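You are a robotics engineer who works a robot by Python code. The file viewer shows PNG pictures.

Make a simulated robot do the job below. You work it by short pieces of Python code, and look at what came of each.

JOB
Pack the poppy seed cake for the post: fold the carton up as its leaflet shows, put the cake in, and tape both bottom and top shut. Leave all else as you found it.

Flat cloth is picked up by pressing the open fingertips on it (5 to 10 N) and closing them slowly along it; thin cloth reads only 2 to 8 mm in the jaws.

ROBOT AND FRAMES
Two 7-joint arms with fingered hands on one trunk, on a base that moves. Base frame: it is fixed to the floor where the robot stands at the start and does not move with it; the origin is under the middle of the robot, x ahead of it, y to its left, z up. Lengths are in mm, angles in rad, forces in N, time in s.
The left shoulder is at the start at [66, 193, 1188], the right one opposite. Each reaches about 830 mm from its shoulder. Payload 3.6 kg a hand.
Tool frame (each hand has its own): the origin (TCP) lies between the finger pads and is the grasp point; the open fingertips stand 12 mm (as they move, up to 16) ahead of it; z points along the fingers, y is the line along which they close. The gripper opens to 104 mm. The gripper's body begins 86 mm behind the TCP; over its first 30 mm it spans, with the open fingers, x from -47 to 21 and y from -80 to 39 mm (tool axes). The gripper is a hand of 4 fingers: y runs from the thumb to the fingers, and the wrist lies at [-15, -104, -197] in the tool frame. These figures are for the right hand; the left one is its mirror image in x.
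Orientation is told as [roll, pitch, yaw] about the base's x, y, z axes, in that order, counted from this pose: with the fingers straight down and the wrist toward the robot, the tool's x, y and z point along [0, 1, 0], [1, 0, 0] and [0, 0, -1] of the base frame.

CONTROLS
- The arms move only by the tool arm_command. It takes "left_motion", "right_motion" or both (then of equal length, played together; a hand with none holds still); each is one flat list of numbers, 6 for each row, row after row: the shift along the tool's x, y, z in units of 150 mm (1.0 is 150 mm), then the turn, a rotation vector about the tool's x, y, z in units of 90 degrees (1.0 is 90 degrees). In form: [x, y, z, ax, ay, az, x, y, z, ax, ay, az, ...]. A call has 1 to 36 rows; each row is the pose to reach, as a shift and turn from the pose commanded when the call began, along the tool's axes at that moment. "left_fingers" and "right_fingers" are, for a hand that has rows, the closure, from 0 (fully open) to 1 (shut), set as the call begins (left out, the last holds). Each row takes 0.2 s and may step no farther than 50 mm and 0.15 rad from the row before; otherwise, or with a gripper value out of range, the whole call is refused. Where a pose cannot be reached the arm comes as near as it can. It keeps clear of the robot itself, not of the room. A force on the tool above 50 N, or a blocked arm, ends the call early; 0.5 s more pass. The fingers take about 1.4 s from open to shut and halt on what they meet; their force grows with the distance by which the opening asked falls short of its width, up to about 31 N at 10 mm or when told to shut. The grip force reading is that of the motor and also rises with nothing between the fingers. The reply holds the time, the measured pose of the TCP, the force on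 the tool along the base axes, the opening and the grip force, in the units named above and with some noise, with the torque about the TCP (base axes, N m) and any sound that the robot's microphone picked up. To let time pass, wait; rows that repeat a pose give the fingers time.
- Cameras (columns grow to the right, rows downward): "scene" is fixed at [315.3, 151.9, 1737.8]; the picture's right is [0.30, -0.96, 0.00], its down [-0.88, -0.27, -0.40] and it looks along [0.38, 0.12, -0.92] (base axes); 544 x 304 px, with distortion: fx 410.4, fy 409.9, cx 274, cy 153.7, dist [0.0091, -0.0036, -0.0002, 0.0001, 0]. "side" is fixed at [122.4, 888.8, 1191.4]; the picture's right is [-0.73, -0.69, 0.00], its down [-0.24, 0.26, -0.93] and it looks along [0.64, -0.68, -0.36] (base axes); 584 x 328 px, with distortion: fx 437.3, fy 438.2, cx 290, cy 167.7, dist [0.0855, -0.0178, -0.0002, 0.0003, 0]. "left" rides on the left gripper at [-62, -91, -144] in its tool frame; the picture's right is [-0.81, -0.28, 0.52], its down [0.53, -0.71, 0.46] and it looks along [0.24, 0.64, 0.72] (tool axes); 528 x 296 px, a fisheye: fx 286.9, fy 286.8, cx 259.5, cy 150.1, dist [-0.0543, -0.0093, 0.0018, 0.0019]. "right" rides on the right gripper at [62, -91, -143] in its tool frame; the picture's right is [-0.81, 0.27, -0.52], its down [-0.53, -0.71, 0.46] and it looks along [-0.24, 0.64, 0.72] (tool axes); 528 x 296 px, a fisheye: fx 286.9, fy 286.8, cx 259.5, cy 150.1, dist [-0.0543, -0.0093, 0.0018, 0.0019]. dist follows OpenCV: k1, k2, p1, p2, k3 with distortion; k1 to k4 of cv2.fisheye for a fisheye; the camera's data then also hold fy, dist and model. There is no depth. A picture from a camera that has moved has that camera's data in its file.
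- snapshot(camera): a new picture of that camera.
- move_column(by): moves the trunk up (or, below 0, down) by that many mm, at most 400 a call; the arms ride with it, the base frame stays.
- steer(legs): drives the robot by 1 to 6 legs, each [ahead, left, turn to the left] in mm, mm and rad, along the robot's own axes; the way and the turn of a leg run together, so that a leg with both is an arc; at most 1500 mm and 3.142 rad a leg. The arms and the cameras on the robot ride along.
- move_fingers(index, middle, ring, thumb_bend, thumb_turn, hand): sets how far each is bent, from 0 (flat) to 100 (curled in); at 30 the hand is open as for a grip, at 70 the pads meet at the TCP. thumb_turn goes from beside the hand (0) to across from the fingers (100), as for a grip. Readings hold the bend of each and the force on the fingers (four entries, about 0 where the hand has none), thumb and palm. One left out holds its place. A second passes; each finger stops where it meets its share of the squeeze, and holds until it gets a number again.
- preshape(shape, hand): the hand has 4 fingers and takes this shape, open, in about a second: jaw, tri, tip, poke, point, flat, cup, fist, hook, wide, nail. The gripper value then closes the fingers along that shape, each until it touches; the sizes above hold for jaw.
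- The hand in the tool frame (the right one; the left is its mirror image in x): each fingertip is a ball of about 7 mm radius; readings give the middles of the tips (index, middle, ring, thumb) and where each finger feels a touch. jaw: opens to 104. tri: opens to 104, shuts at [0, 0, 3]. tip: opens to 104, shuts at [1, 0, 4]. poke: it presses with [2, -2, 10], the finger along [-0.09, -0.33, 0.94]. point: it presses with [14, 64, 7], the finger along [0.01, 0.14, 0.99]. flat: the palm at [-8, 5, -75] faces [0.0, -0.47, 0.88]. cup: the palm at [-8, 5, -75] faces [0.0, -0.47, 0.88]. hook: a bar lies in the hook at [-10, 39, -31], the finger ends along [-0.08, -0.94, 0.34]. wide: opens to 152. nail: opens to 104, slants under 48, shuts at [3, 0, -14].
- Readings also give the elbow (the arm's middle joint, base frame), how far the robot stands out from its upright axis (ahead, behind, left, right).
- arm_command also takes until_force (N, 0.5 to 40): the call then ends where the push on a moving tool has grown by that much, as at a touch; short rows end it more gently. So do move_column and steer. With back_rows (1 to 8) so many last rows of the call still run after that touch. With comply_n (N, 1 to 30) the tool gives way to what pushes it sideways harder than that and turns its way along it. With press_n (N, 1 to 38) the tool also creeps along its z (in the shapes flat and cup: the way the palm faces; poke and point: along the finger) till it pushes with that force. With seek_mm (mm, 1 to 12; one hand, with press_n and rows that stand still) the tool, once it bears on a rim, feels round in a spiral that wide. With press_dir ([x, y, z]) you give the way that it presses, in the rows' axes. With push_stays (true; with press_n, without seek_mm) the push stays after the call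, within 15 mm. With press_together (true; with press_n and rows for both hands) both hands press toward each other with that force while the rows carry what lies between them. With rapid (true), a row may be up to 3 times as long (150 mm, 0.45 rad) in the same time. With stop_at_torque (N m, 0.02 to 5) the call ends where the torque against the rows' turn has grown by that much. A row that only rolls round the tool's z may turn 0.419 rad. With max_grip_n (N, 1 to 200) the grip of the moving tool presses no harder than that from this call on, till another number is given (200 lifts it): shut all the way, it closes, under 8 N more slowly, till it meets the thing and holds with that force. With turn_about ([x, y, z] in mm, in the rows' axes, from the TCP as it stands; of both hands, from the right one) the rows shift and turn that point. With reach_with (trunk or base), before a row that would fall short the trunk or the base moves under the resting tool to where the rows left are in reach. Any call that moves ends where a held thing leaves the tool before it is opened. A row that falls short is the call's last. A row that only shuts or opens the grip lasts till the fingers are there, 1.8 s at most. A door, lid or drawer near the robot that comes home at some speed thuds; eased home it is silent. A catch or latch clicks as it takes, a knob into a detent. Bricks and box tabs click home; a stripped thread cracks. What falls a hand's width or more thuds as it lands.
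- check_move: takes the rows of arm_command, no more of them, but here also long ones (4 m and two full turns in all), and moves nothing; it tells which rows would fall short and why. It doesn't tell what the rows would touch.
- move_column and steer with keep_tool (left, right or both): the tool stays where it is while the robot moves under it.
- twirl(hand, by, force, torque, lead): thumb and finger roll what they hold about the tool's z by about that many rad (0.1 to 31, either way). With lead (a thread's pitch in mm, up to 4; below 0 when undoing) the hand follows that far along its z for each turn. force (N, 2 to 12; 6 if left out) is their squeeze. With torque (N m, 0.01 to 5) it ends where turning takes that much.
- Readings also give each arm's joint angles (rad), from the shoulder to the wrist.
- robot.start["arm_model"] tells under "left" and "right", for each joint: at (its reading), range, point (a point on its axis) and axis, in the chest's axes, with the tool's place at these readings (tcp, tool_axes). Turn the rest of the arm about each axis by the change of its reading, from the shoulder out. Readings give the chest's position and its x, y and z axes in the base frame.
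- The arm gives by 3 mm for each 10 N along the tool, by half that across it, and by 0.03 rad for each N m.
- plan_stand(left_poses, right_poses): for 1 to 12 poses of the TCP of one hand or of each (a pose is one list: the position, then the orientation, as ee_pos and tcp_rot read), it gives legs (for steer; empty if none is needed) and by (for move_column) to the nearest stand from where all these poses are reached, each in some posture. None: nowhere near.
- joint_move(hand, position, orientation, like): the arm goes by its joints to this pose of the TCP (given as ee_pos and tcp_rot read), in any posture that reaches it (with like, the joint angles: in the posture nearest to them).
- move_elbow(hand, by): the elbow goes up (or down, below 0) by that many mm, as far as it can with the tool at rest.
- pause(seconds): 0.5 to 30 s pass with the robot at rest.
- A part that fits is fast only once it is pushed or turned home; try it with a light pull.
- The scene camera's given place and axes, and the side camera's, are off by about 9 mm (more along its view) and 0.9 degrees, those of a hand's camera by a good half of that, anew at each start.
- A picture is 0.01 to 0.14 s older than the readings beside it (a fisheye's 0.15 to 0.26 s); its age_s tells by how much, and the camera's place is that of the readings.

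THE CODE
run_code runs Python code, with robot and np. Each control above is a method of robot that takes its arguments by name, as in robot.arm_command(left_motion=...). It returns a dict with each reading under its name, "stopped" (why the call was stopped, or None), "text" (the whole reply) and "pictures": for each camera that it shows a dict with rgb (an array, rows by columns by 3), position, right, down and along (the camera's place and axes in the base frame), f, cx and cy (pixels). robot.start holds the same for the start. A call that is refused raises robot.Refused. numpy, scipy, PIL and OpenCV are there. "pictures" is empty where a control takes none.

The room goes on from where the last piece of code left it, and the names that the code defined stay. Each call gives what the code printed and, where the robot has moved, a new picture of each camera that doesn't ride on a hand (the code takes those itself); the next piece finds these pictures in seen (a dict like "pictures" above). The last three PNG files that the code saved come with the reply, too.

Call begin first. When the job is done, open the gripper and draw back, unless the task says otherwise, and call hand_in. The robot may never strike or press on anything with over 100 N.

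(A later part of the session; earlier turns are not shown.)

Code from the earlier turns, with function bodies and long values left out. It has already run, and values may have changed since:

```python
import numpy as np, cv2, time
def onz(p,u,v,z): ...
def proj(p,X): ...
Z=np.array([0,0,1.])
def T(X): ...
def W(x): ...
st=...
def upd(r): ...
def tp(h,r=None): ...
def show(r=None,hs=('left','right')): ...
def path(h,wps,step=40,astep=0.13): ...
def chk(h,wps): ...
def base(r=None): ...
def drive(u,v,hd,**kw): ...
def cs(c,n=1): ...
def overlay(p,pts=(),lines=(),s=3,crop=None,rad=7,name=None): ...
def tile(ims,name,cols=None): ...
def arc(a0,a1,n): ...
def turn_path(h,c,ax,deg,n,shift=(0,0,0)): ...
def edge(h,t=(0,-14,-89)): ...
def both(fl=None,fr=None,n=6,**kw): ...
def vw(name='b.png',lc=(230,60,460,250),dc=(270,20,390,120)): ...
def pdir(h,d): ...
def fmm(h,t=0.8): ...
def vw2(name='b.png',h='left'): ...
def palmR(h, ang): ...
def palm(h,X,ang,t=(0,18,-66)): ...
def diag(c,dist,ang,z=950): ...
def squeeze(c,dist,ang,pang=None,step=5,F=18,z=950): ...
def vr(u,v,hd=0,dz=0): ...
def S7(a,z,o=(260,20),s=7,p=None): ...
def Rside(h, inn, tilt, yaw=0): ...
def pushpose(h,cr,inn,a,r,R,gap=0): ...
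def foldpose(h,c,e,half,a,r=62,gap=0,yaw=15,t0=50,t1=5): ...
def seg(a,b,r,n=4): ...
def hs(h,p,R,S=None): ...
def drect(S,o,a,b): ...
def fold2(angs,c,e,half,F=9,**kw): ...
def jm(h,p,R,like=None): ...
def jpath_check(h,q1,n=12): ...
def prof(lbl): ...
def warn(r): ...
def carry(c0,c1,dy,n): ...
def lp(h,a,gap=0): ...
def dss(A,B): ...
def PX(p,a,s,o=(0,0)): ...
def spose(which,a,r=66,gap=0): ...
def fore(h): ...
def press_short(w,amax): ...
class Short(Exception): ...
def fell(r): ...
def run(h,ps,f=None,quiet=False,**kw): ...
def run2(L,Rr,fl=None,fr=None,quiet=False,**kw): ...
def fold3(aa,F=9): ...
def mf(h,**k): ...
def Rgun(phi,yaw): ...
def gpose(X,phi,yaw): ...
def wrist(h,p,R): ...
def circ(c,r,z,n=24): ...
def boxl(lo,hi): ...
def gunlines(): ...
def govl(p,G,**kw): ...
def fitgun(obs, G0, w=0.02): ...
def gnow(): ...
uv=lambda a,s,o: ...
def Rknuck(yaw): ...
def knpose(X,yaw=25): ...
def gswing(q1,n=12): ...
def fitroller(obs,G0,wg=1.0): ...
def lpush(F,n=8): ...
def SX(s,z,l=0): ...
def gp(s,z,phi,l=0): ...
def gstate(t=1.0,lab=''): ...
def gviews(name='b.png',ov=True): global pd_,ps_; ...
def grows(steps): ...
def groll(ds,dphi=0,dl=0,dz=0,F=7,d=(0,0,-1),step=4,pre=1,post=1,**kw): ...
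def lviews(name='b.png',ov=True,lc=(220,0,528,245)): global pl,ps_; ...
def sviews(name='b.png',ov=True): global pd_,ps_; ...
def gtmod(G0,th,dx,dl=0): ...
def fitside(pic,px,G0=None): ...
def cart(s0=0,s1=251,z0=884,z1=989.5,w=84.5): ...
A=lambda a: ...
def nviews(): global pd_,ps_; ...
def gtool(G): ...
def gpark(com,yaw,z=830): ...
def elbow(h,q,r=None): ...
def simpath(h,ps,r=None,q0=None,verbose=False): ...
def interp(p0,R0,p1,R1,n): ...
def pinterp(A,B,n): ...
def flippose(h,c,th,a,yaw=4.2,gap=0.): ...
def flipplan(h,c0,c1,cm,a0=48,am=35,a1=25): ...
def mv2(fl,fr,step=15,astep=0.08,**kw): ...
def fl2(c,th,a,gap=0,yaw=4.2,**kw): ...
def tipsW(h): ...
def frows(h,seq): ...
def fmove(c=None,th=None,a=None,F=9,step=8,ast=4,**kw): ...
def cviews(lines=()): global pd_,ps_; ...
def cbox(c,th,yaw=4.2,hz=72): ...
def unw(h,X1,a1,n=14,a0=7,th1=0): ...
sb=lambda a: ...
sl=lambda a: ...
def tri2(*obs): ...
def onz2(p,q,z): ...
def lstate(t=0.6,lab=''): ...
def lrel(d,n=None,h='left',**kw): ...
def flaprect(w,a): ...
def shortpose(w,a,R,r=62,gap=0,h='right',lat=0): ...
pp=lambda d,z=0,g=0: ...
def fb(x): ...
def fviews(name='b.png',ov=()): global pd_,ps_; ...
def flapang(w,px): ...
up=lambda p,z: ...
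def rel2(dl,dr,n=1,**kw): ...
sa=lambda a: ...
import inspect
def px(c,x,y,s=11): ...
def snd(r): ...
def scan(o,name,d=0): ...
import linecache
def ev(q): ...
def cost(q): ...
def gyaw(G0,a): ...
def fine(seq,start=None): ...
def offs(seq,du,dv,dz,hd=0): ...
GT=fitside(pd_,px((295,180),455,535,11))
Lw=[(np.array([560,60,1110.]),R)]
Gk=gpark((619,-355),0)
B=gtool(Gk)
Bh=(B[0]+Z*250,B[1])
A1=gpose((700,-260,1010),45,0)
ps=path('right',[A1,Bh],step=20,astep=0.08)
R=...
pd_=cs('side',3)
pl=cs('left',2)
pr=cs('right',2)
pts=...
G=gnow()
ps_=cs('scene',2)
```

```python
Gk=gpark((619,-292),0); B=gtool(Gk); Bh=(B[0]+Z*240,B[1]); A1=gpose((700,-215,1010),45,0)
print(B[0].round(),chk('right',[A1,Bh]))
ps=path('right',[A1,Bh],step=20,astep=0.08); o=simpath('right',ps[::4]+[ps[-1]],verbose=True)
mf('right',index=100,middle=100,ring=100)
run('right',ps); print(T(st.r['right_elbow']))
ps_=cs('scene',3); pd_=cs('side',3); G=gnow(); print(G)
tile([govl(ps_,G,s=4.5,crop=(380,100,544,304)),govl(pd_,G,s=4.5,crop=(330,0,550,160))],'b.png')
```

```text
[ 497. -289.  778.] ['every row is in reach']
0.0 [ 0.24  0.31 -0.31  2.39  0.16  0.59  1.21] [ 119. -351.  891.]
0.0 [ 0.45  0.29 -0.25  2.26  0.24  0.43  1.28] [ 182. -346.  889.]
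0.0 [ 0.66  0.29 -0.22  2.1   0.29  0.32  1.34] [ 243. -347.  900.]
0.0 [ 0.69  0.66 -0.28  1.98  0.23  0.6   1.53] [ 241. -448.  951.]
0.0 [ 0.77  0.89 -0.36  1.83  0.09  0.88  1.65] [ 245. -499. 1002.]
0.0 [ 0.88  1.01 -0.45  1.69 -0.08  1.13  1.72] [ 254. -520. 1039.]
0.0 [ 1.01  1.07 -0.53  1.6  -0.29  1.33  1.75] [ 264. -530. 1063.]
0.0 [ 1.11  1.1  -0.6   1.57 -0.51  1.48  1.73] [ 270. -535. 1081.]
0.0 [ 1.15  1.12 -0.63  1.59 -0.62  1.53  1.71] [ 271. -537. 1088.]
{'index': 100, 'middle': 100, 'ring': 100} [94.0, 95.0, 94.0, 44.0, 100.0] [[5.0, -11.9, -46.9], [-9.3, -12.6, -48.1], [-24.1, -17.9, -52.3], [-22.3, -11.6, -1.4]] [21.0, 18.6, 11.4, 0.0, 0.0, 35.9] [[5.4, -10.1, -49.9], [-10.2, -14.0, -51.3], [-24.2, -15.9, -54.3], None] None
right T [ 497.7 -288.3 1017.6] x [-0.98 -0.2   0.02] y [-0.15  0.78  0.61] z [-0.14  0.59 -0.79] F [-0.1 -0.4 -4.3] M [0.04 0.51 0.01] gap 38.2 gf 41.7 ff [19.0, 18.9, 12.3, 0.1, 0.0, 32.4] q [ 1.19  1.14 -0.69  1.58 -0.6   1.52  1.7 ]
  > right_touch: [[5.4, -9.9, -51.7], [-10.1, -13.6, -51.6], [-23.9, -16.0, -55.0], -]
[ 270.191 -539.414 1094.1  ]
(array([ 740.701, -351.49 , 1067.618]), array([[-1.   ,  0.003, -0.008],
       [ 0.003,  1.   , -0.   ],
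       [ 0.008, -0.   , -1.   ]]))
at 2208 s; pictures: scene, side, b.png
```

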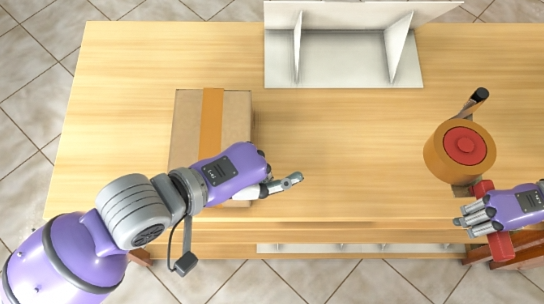

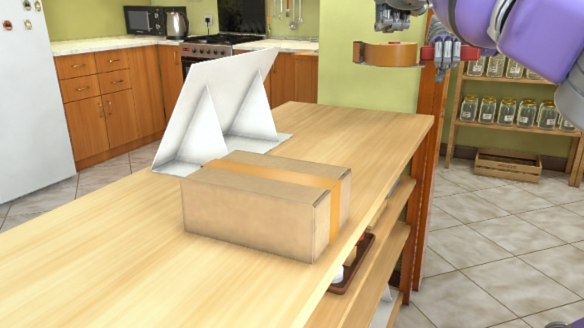

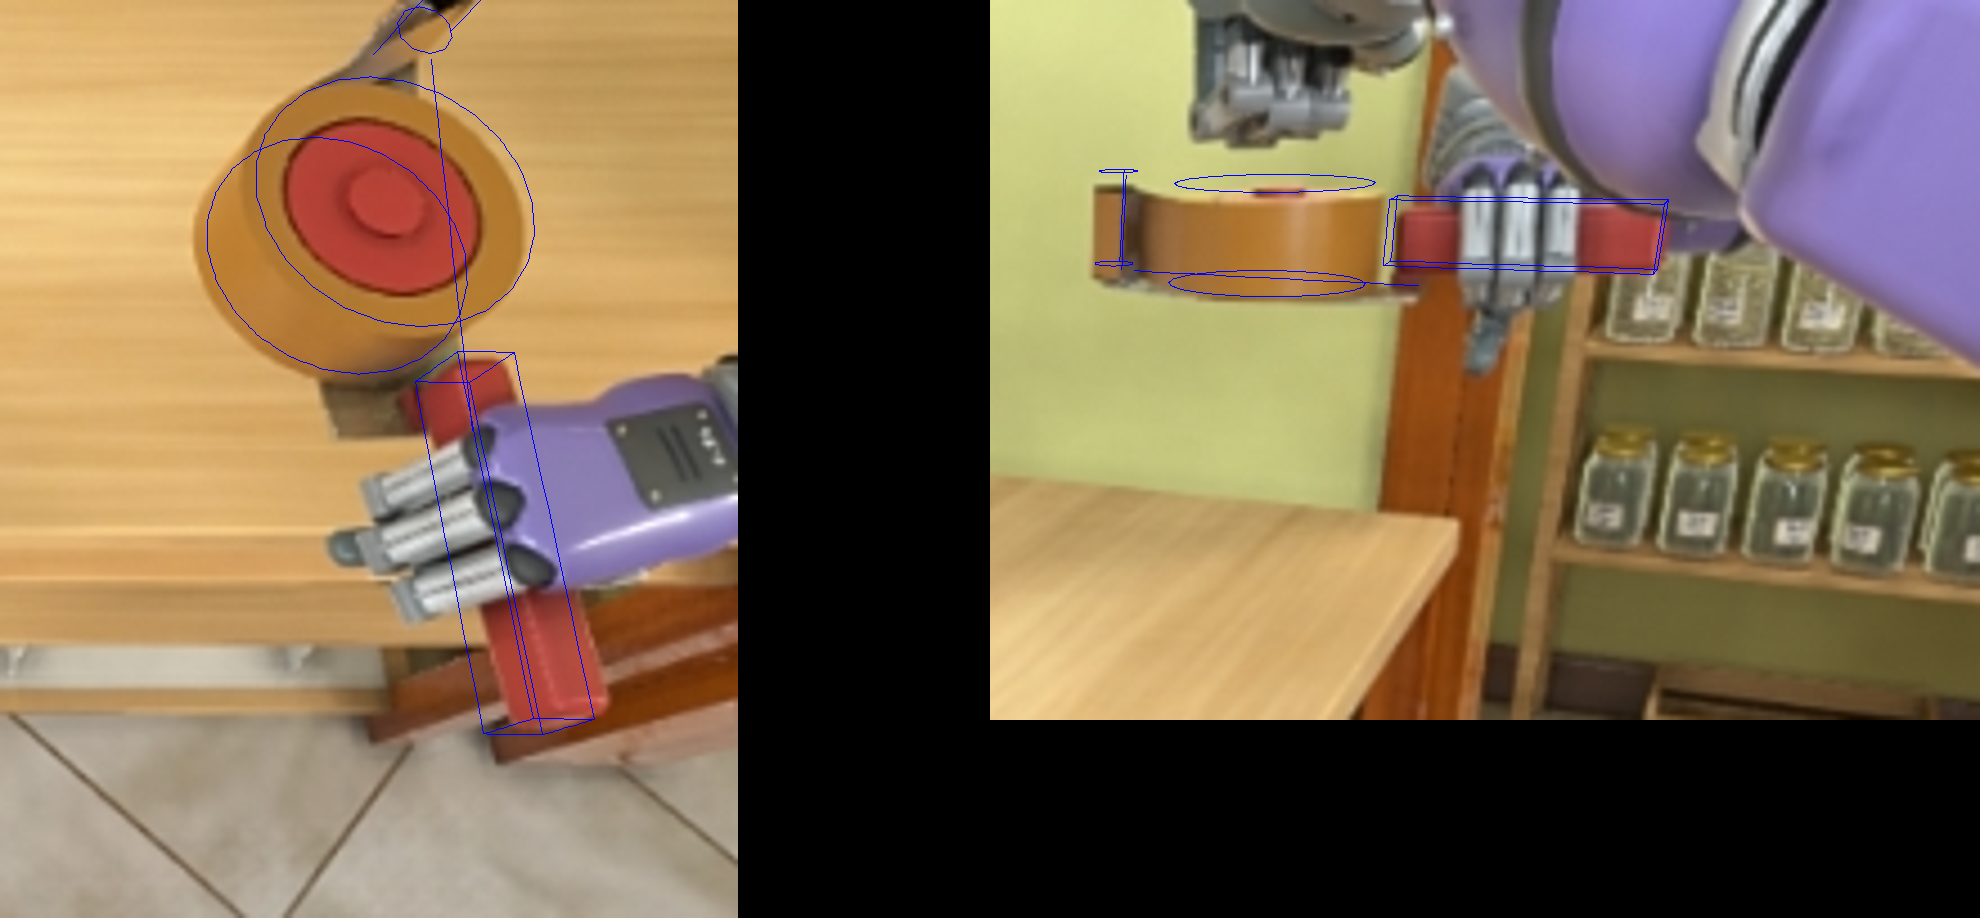

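```python
r=upd(robot.move_column(by=-30)); warn(r); print(T(r['chest position']))
Bm=(B[0]+Z*55,B[1]); print(chk('right',[Bm,B]))
run('right',path('right',[Bm],step=20),quiet=True)
ps_=cs('scene',4); pd_=cs('side',4); G=gnow(); print(G[0]); P=tp('right')
c1=(370,95,500,255); c2=(320,75,480,175)
govl(ps_,G,s=7,crop=c1,name='a.png'); govl(pd_,G,s=10,crop=c2,name='b.png'); None
```

```text
[ 144.23   -71.467 1166.5  ]
['every row is in reach']
[ 740.778 -352.704  884.297]
at 2211 s; pictures: scene, side, a.png, b.png
```

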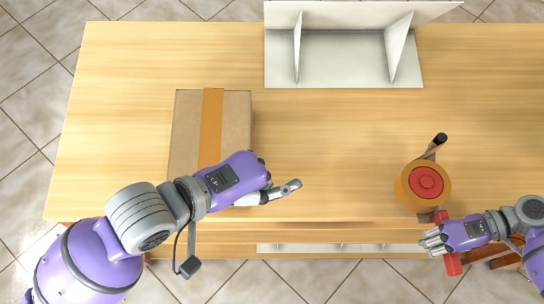

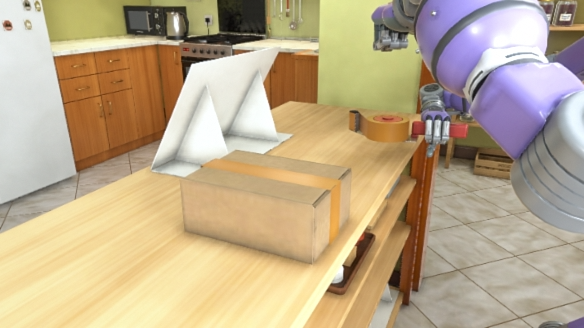

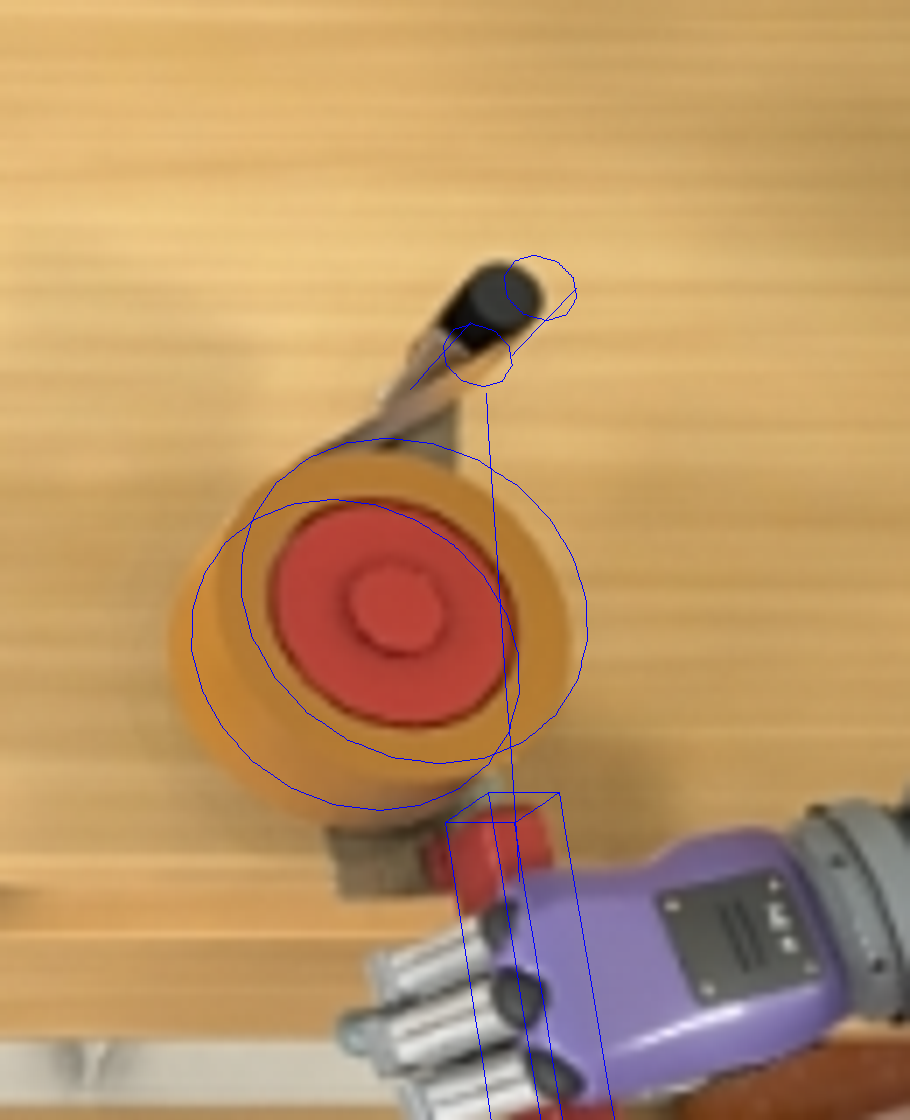

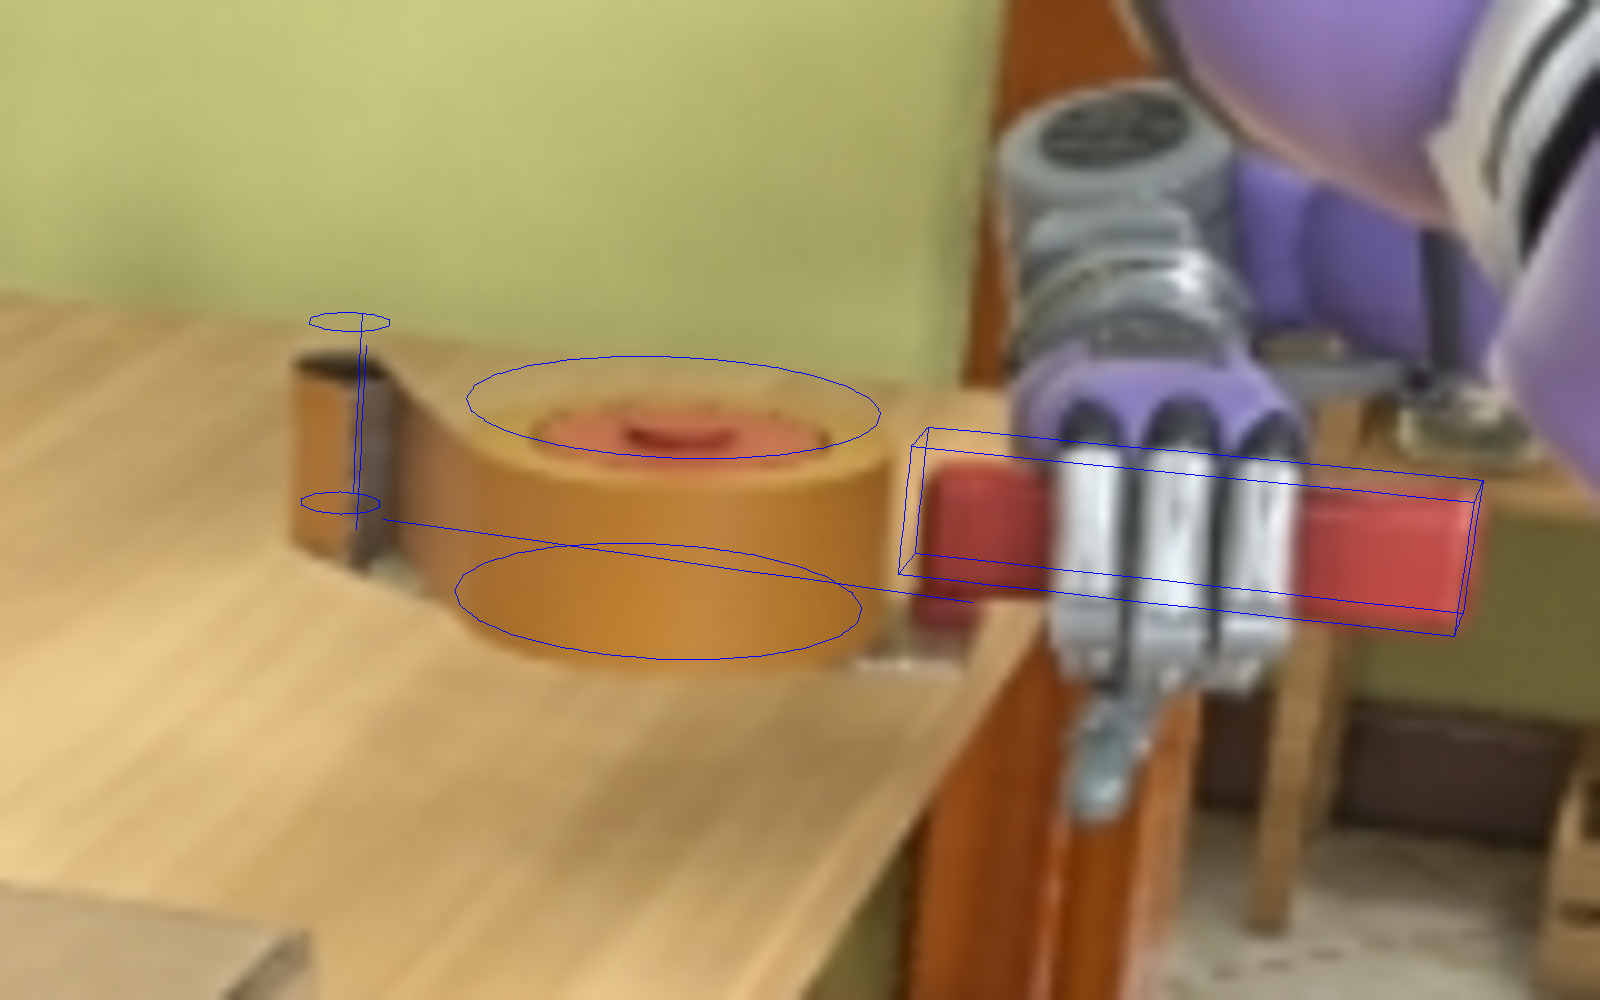

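```python
G=gnow(); pj=lambda p,g:proj(p,W(G[0]+G[1]@np.array(g,float)))[0]
obs=[(ps_,P,(0,0,-26),pj(ps_,(0,0,-26))+np.array([-36,9])/7),(ps_,P,(104,55,-26),pj(ps_,(104,55,-26))+np.array([-19,11])/7),
     (pd_,P,(0,0,-26),pj(pd_,(0,0,-26))+np.array([-9,45])/10),(pd_,P,(104,55,-26),pj(pd_,(104,55,-26))+np.array([6,30])/10),(pd_,P,(295,27,0),pj(pd_,(295,27,0))+np.array([0,2])/10)]
GT=fitroller(obs,GT,0.7); G=gnow(); print(G[0],G[1].round(3))
Gk=gpark((621,-292),0); B=gtool(Gk); print(B[0],chk('right',[(B[0]+Z*20,B[1]),B]))
run('right',path('right',[(B[0]+Z*50,B[1]),(B[0]+Z*20,B[1])],step=8,astep=0.02),quiet=True)
ps_=cs('scene',4); pd_=cs('side',4); G=gnow(); print(G[0]); P=tp('right')
print([ (P[0]+P[1]@np.array(t)).round() for t in st.r['right_fingertips']])
govl(ps_,G,s=6,crop=(360,105,490,265),name='a.png'); govl(pd_,G,s=10,crop=(320,85,480,185),name='b.png'); None
```

```text
res [ 0.   1.1  0.1 -0.1 -0.9 -0.8 -1.8 -0.5  1.3 -0.6] change [ 0.9 -1.8  2.6] [-0.6  1.8 -2. ] [-225.3  -54.8  -99.1]
[ 740.495 -345.25   873.932] [[-0.999 -0.037 -0.034]
 [-0.037  0.999  0.006]
 [ 0.033  0.007 -0.999]]
[ 502.99  -288.124  779.926] ['every row is in reach']
[ 742.558 -346.87   849.131]
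[array([ 505., -323.,  830.]), array([ 519., -322.,  830.]), array([ 535., -326.,  831.]), array([ 527., -291.,  794.])]
at 2213 s; pictures: scene, side, a.png, b.png
```

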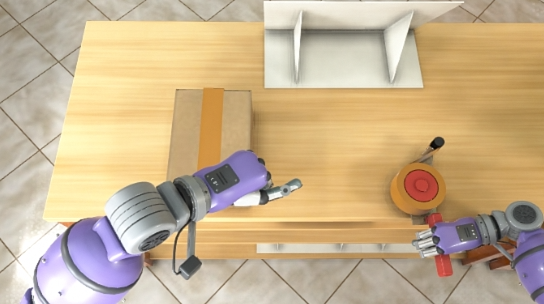

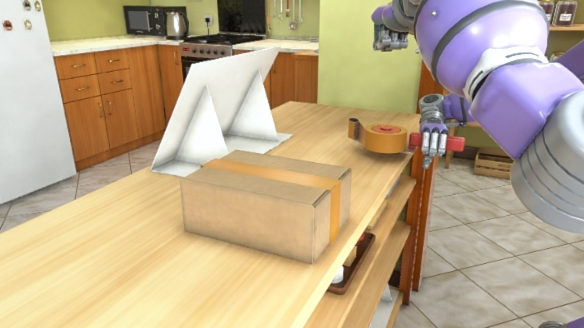

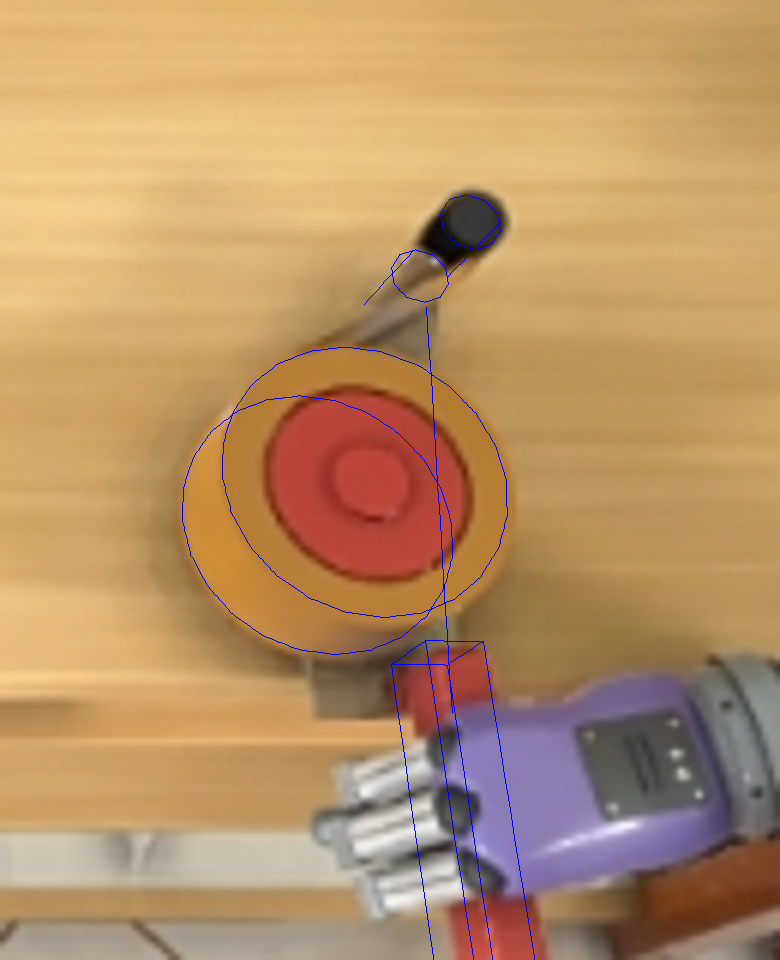

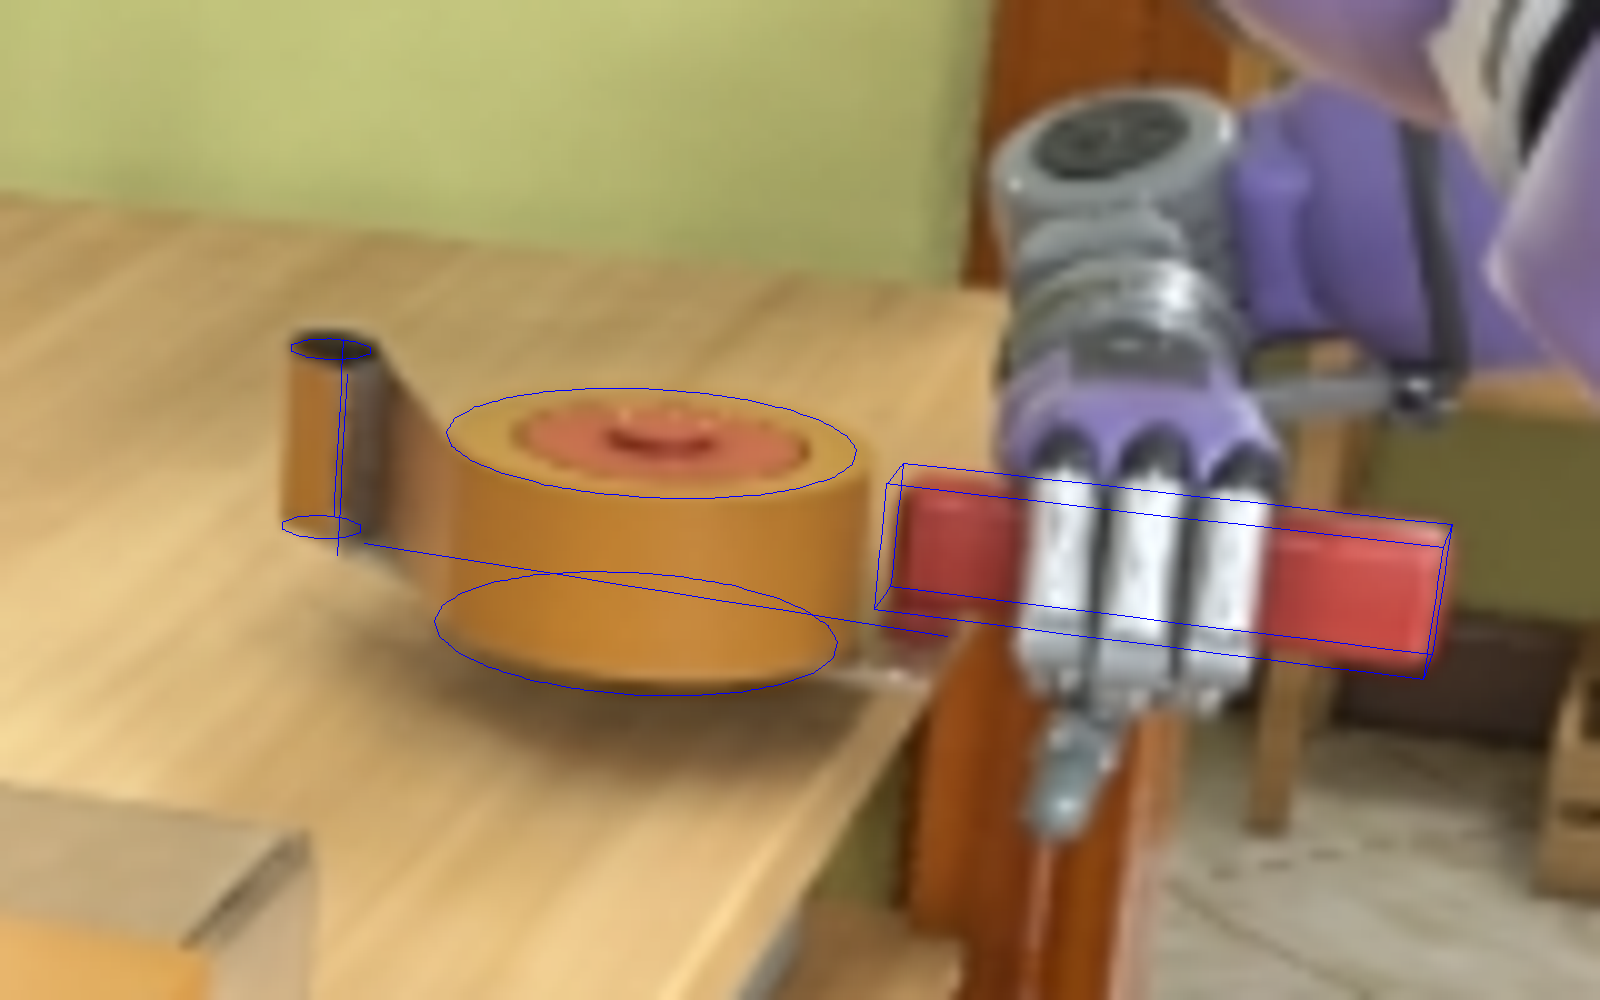

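```python
lrel((5,0,-5),h='right'); print(fmm('right'))
for k in range(12):
    lrel((0,0,-2.2),n=1,h='right')
    r=upd(robot.pause(seconds=0.6)); F=T(r['right_mean force']); G=gnow()
    print(G[0].round(1),F.round(1),T(r['right_moment']).round(2))
    if F[2]>-1.2: break
ps_=cs('scene',2); pd_=cs('side',2); G=gnow()
govl(pd_,G,s=10,crop=(320,85,480,185),name='b.png'); None
```

```text
(array([ 0.1,  0.2, -3.4]), array([0.07, 0.49, 0.02]), [18.5, 19.1, 12.1, 0.0, 0.1, 32.9])
[ 748.4 -349.   844.1] [ 0.1 -0.1 -4.2] [ 0.03  0.48 -0.02]
[ 747.9 -348.   841. ] [ 0.1 -0.  -4.1] [0.05 0.54 0.02]
[ 748.3 -349.6  838.2] [ 0.3 -0.2 -3.9] [ 0.07  0.51 -0.01]
[ 745.9 -349.7  836.9] [ 0.1 -0.1 -4. ] [0.03 0.49 0.03]
[ 746.8 -349.   834.2] [ 0.2 -0.  -4. ] [ 0.04  0.48 -0.02]
[ 747.3 -348.3  830.9] [-0.1 -0.2 -3.6] [ 0.05  0.47 -0.02]
[ 747.8 -347.9  831. ] [ 0.2  0.  -4.4] [ 0.02  0.52 -0.03]
[ 746.5 -349.   828.4] [ 0.   0.1 -4.2] [ 0.02  0.52 -0.02]
[ 748.2 -347.5  829.2] [-0.3  0.3 -0.5] [-0.15  0.25  0.05]
at 2225 s; pictures: scene, side, b.png
```

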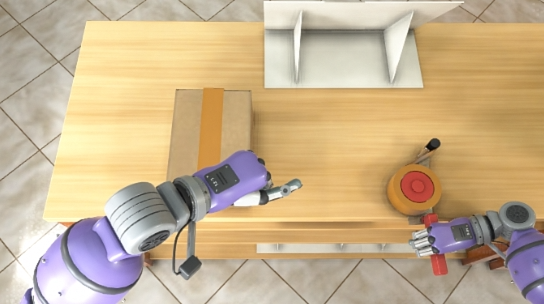

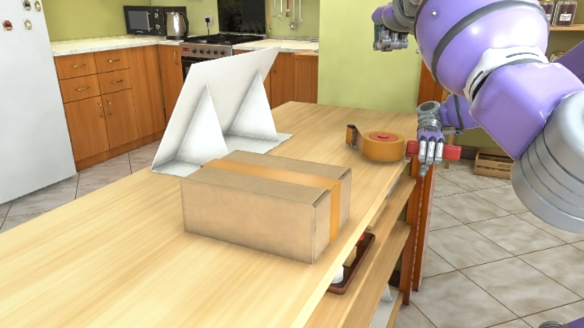

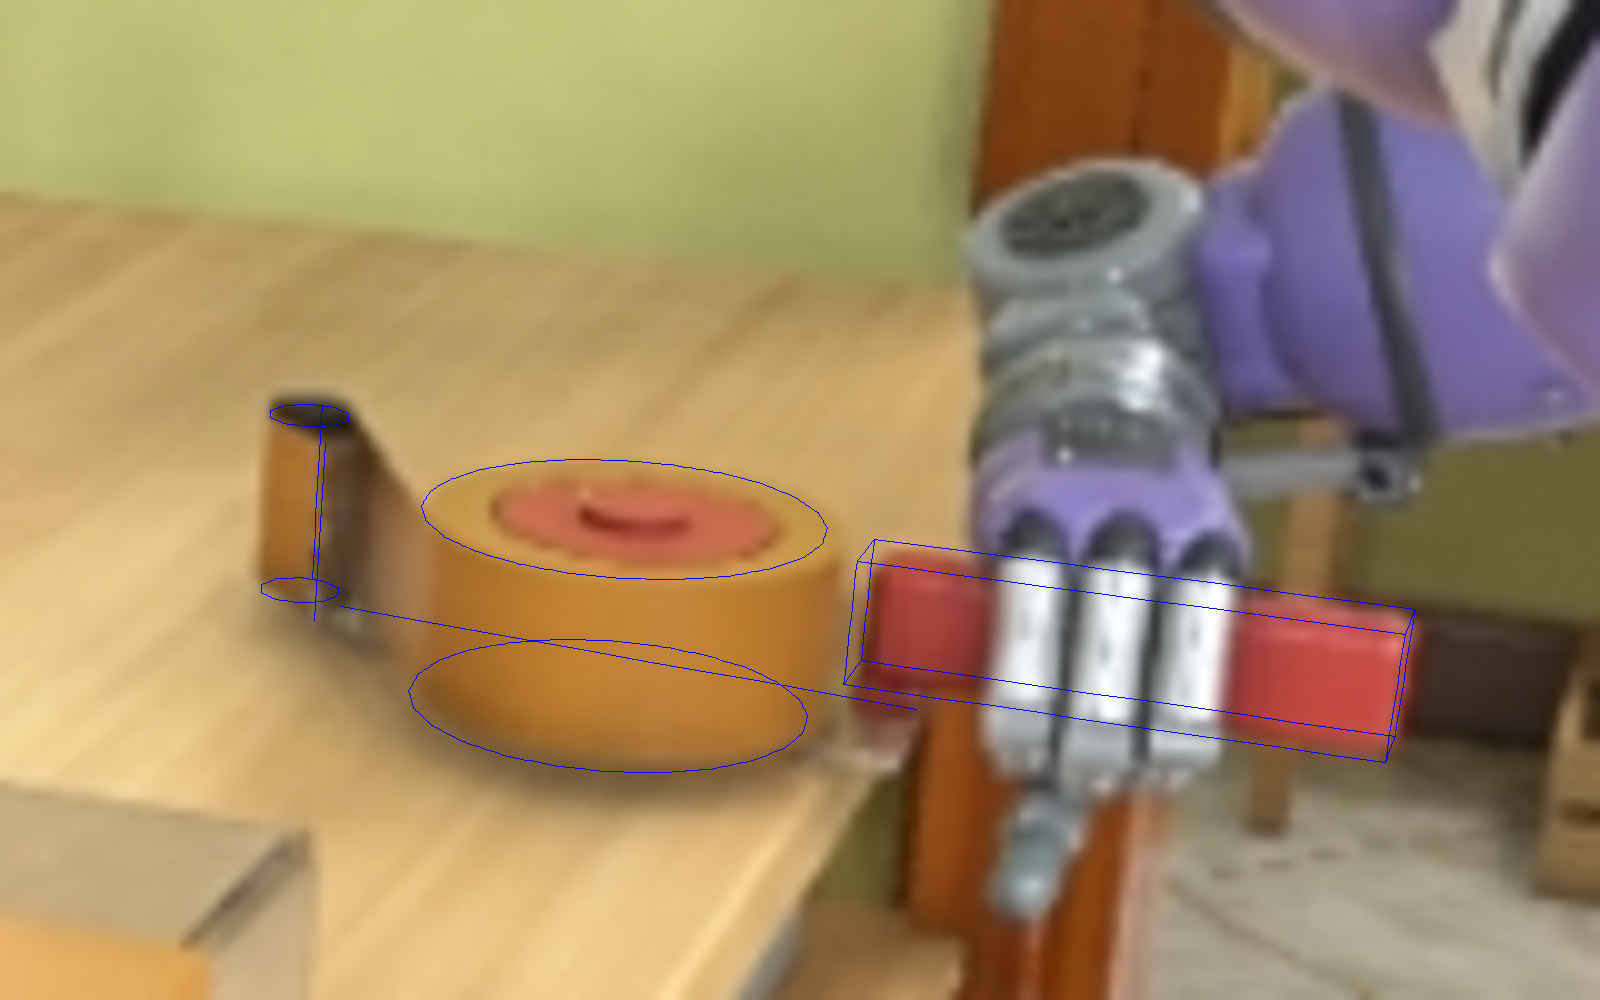

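```python
mf('right',thumb_bend=35)
for b in (90,84,72,55,35):
    mf('right',index=b,middle=b,ring=b); print(T(st.r['right_force']).round(1))
ps_=cs('scene',2); pd_=cs('side',2); G=gnow()
govl(ps_,G,s=6,crop=(360,115,490,285),name='a.png'); govl(pd_,G,s=10,crop=(320,85,480,185),name='b.png'); None
```

```text
{'thumb_bend': 35} [94.0, 95.0, 94.0, 35.0, 100.0] [[4.9, -13.2, -47.8], [-10.0, -13.6, -49.3], [-24.1, -17.9, -52.3], [-32.9, -46.3, -2.4]] [18.6, 13.5, 11.1, 0.0, 0.0, 36.2] [[5.3, -9.8, -50.6], [-10.3, -11.1, -51.5], [-24.0, -15.7, -54.3], None] None
{'index': 90, 'middle': 90, 'ring': 90} [90.0, 91.0, 91.0, 35.0, 100.0] [[3.8, -17.5, -38.8], [-10.0, -14.9, -39.6], [-24.7, -18.5, -45.5], [-32.9, -46.3, -2.4]] [1.4, 0.1, 0.0, 0.0, 0.1, 2.5] [[11.0, 19.0, -69.1], None, None, None] None
[-0.5  0.1  3.4]
{'index': 84, 'middle': 84, 'ring': 84} [83.0, 84.0, 84.0, 35.0, 100.0] [[3.0, -16.0, -20.2], [-9.7, -13.4, -26.4], [-23.7, -15.2, -30.1], [-32.9, -46.3, -2.4]] [1.1, 0.1, 0.0, 0.1, 0.0, 2.4] [[11.3, 19.6, -69.1], None, None, None] None
[-0.8  0.6  2.4]
{'index': 72, 'middle': 72, 'ring': 72} [74.0, 73.0, 73.0, 36.0, 100.0] [[7.5, -0.9, -0.7], [-10.9, 2.4, -1.2], [-27.3, 0.3, -5.1], [-32.9, -46.3, -2.4]] [0.7, 0.0, 0.0, 0.0, 0.1, 2.3] [[12.4, 19.8, -69.6], None, None, None] None
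[0.3 0.5 3.4]
{'index': 55, 'middle': 55, 'ring': 55} [56.0, 55.0, 55.0, 35.0, 100.0] [[6.7, 26.5, 3.9], [-11.4, 26.1, 2.4], [-28.5, 27.0, 0.6], [-32.9, -46.3, -2.4]] [0.0, 0.1, 0.1, 0.0, 0.1, 3.7]  None
[-1.6  0.1  2.7]
{'index': 35, 'middle': 35, 'ring': 35} [36.0, 35.0, 35.0, 35.0, 100.0] [[6.2, 50.6, 3.6], [-11.2, 52.5, 3.8], [-27.8, 52.0, 0.5], [-32.9, -46.3, -2.4]] [0.0, 0.1, 0.0, 0.0, 0.1, 3.7]  None
[-1.5  1.4  4. ]
at 2232 s; pictures: scene, side, a.png, b.png
```

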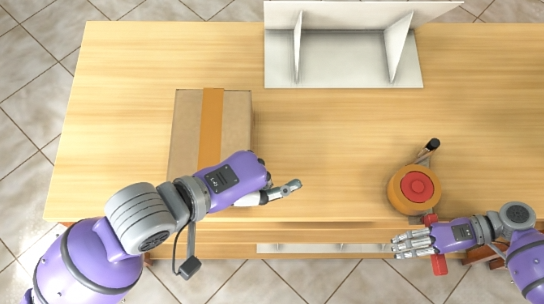

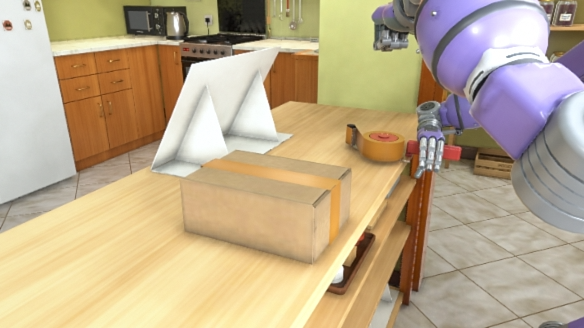

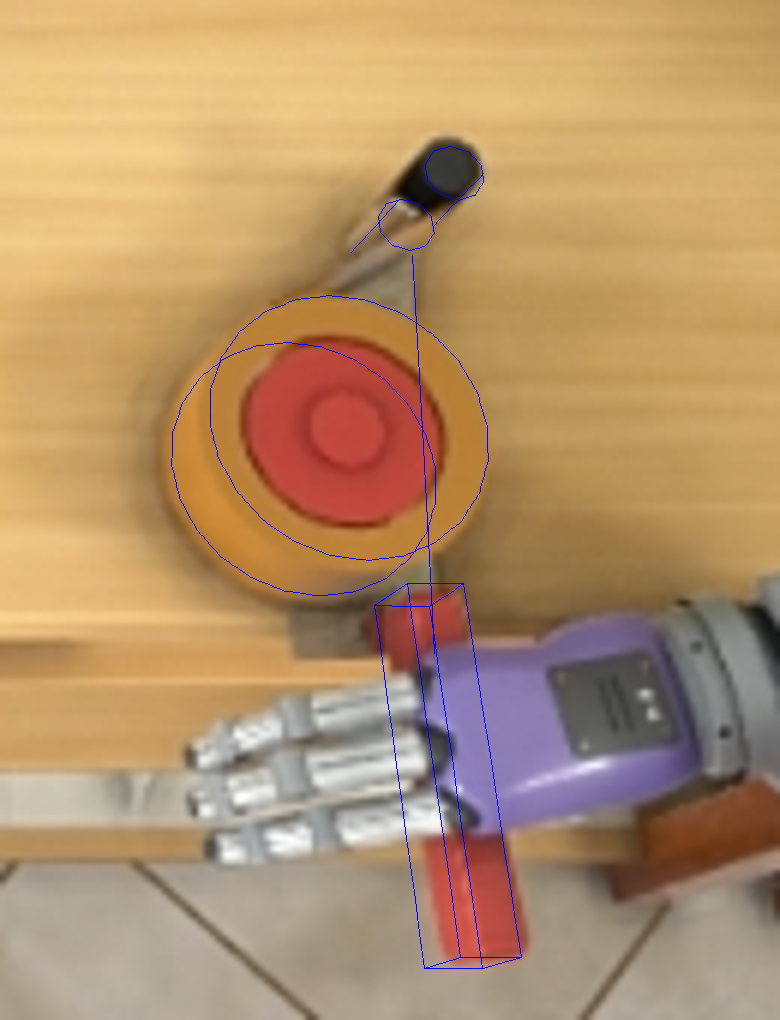

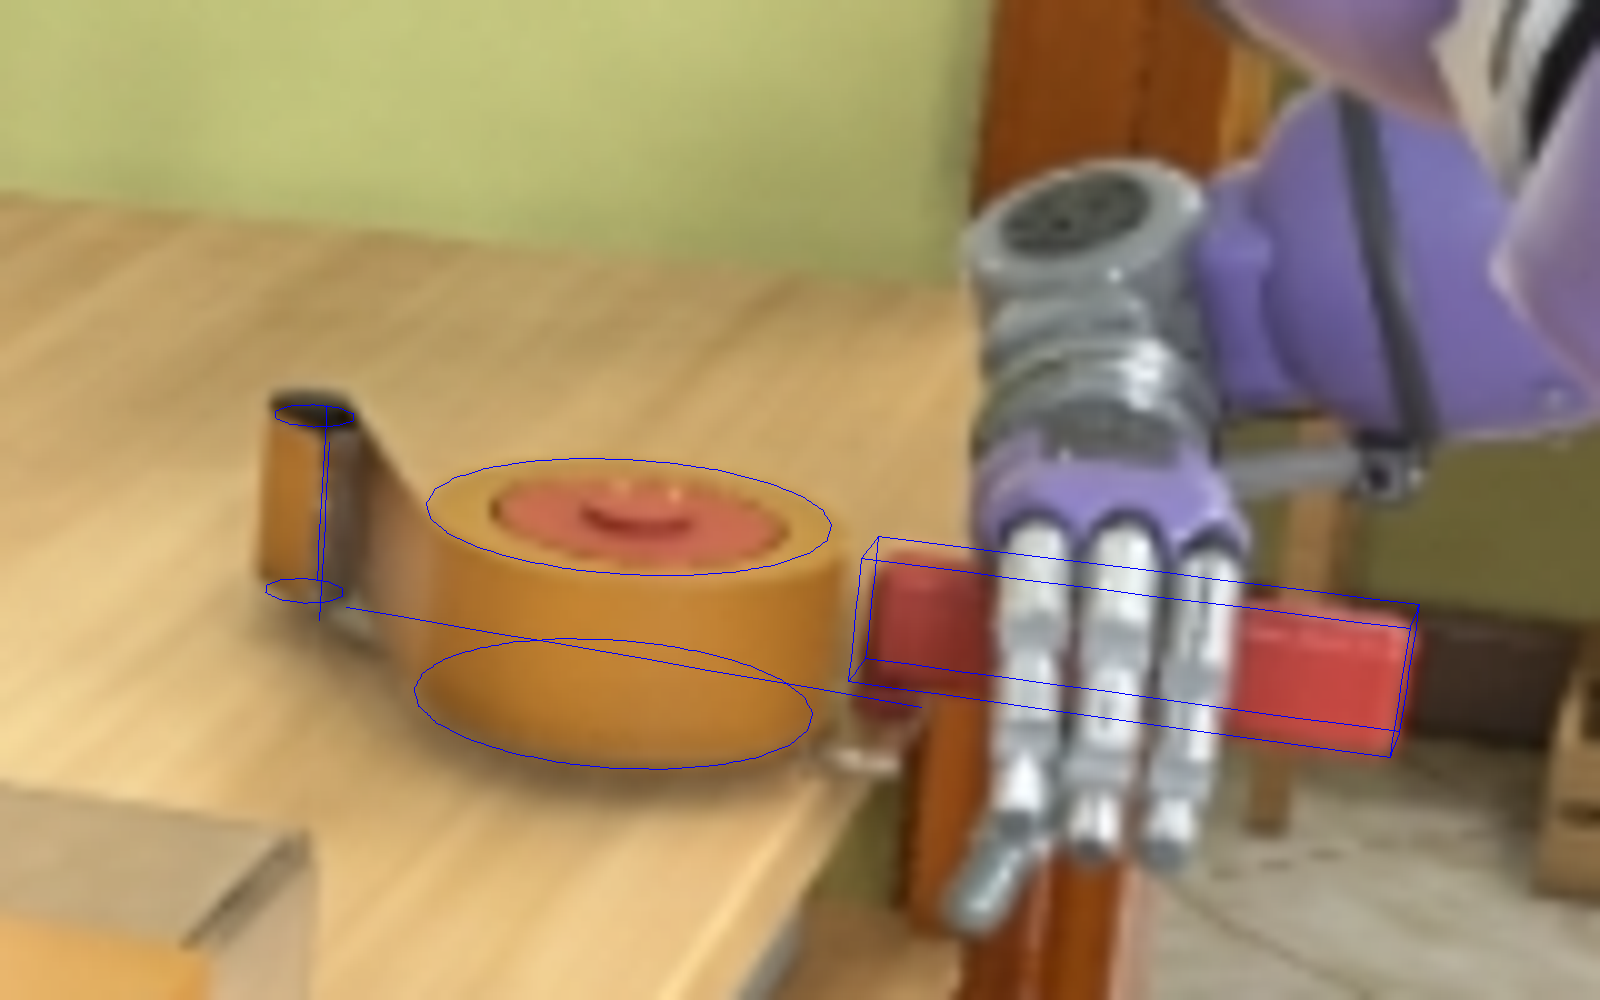

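```python
PARK2=dict(tool=tp('right'),G=gnow())
P,R=tp('right')
run('right',[(P-R[:,2]*k,R) for k in (1,2,3,4,5,6.5,8,10,13,18,26,38,55,75,100,125)])
ps_=cs('scene',4); pd_=cs('side',3); G=PARK2['G']
govl(ps_,G,s=6,crop=(360,115,490,285),name='a.png'); govl(pd_,G,s=10,crop=(320,85,480,185),name='b.png'); None
print(G[0],G[0]+G[1]@[104,55,0])
```

```text
right T [ 519.1 -358.8  876.6] x [-0.98 -0.17 -0.02] y [-0.15  0.79  0.59] z [-0.09  0.59 -0.8 ] F [-0.1  0.1  0.1] M [0.03 0.01 0.01] gap 91.6 gf 0.0 ff [0.1, 0.0, 0.0, 0.0, 0.0, 0.0] q [ 1.13  1.03 -0.69  1.17 -0.72  1.71  1.35]
[ 747.396 -349.361  828.651] [ 643.31  -294.528  828.068]
at 2236 s; pictures: scene, side, a.png, b.png
```

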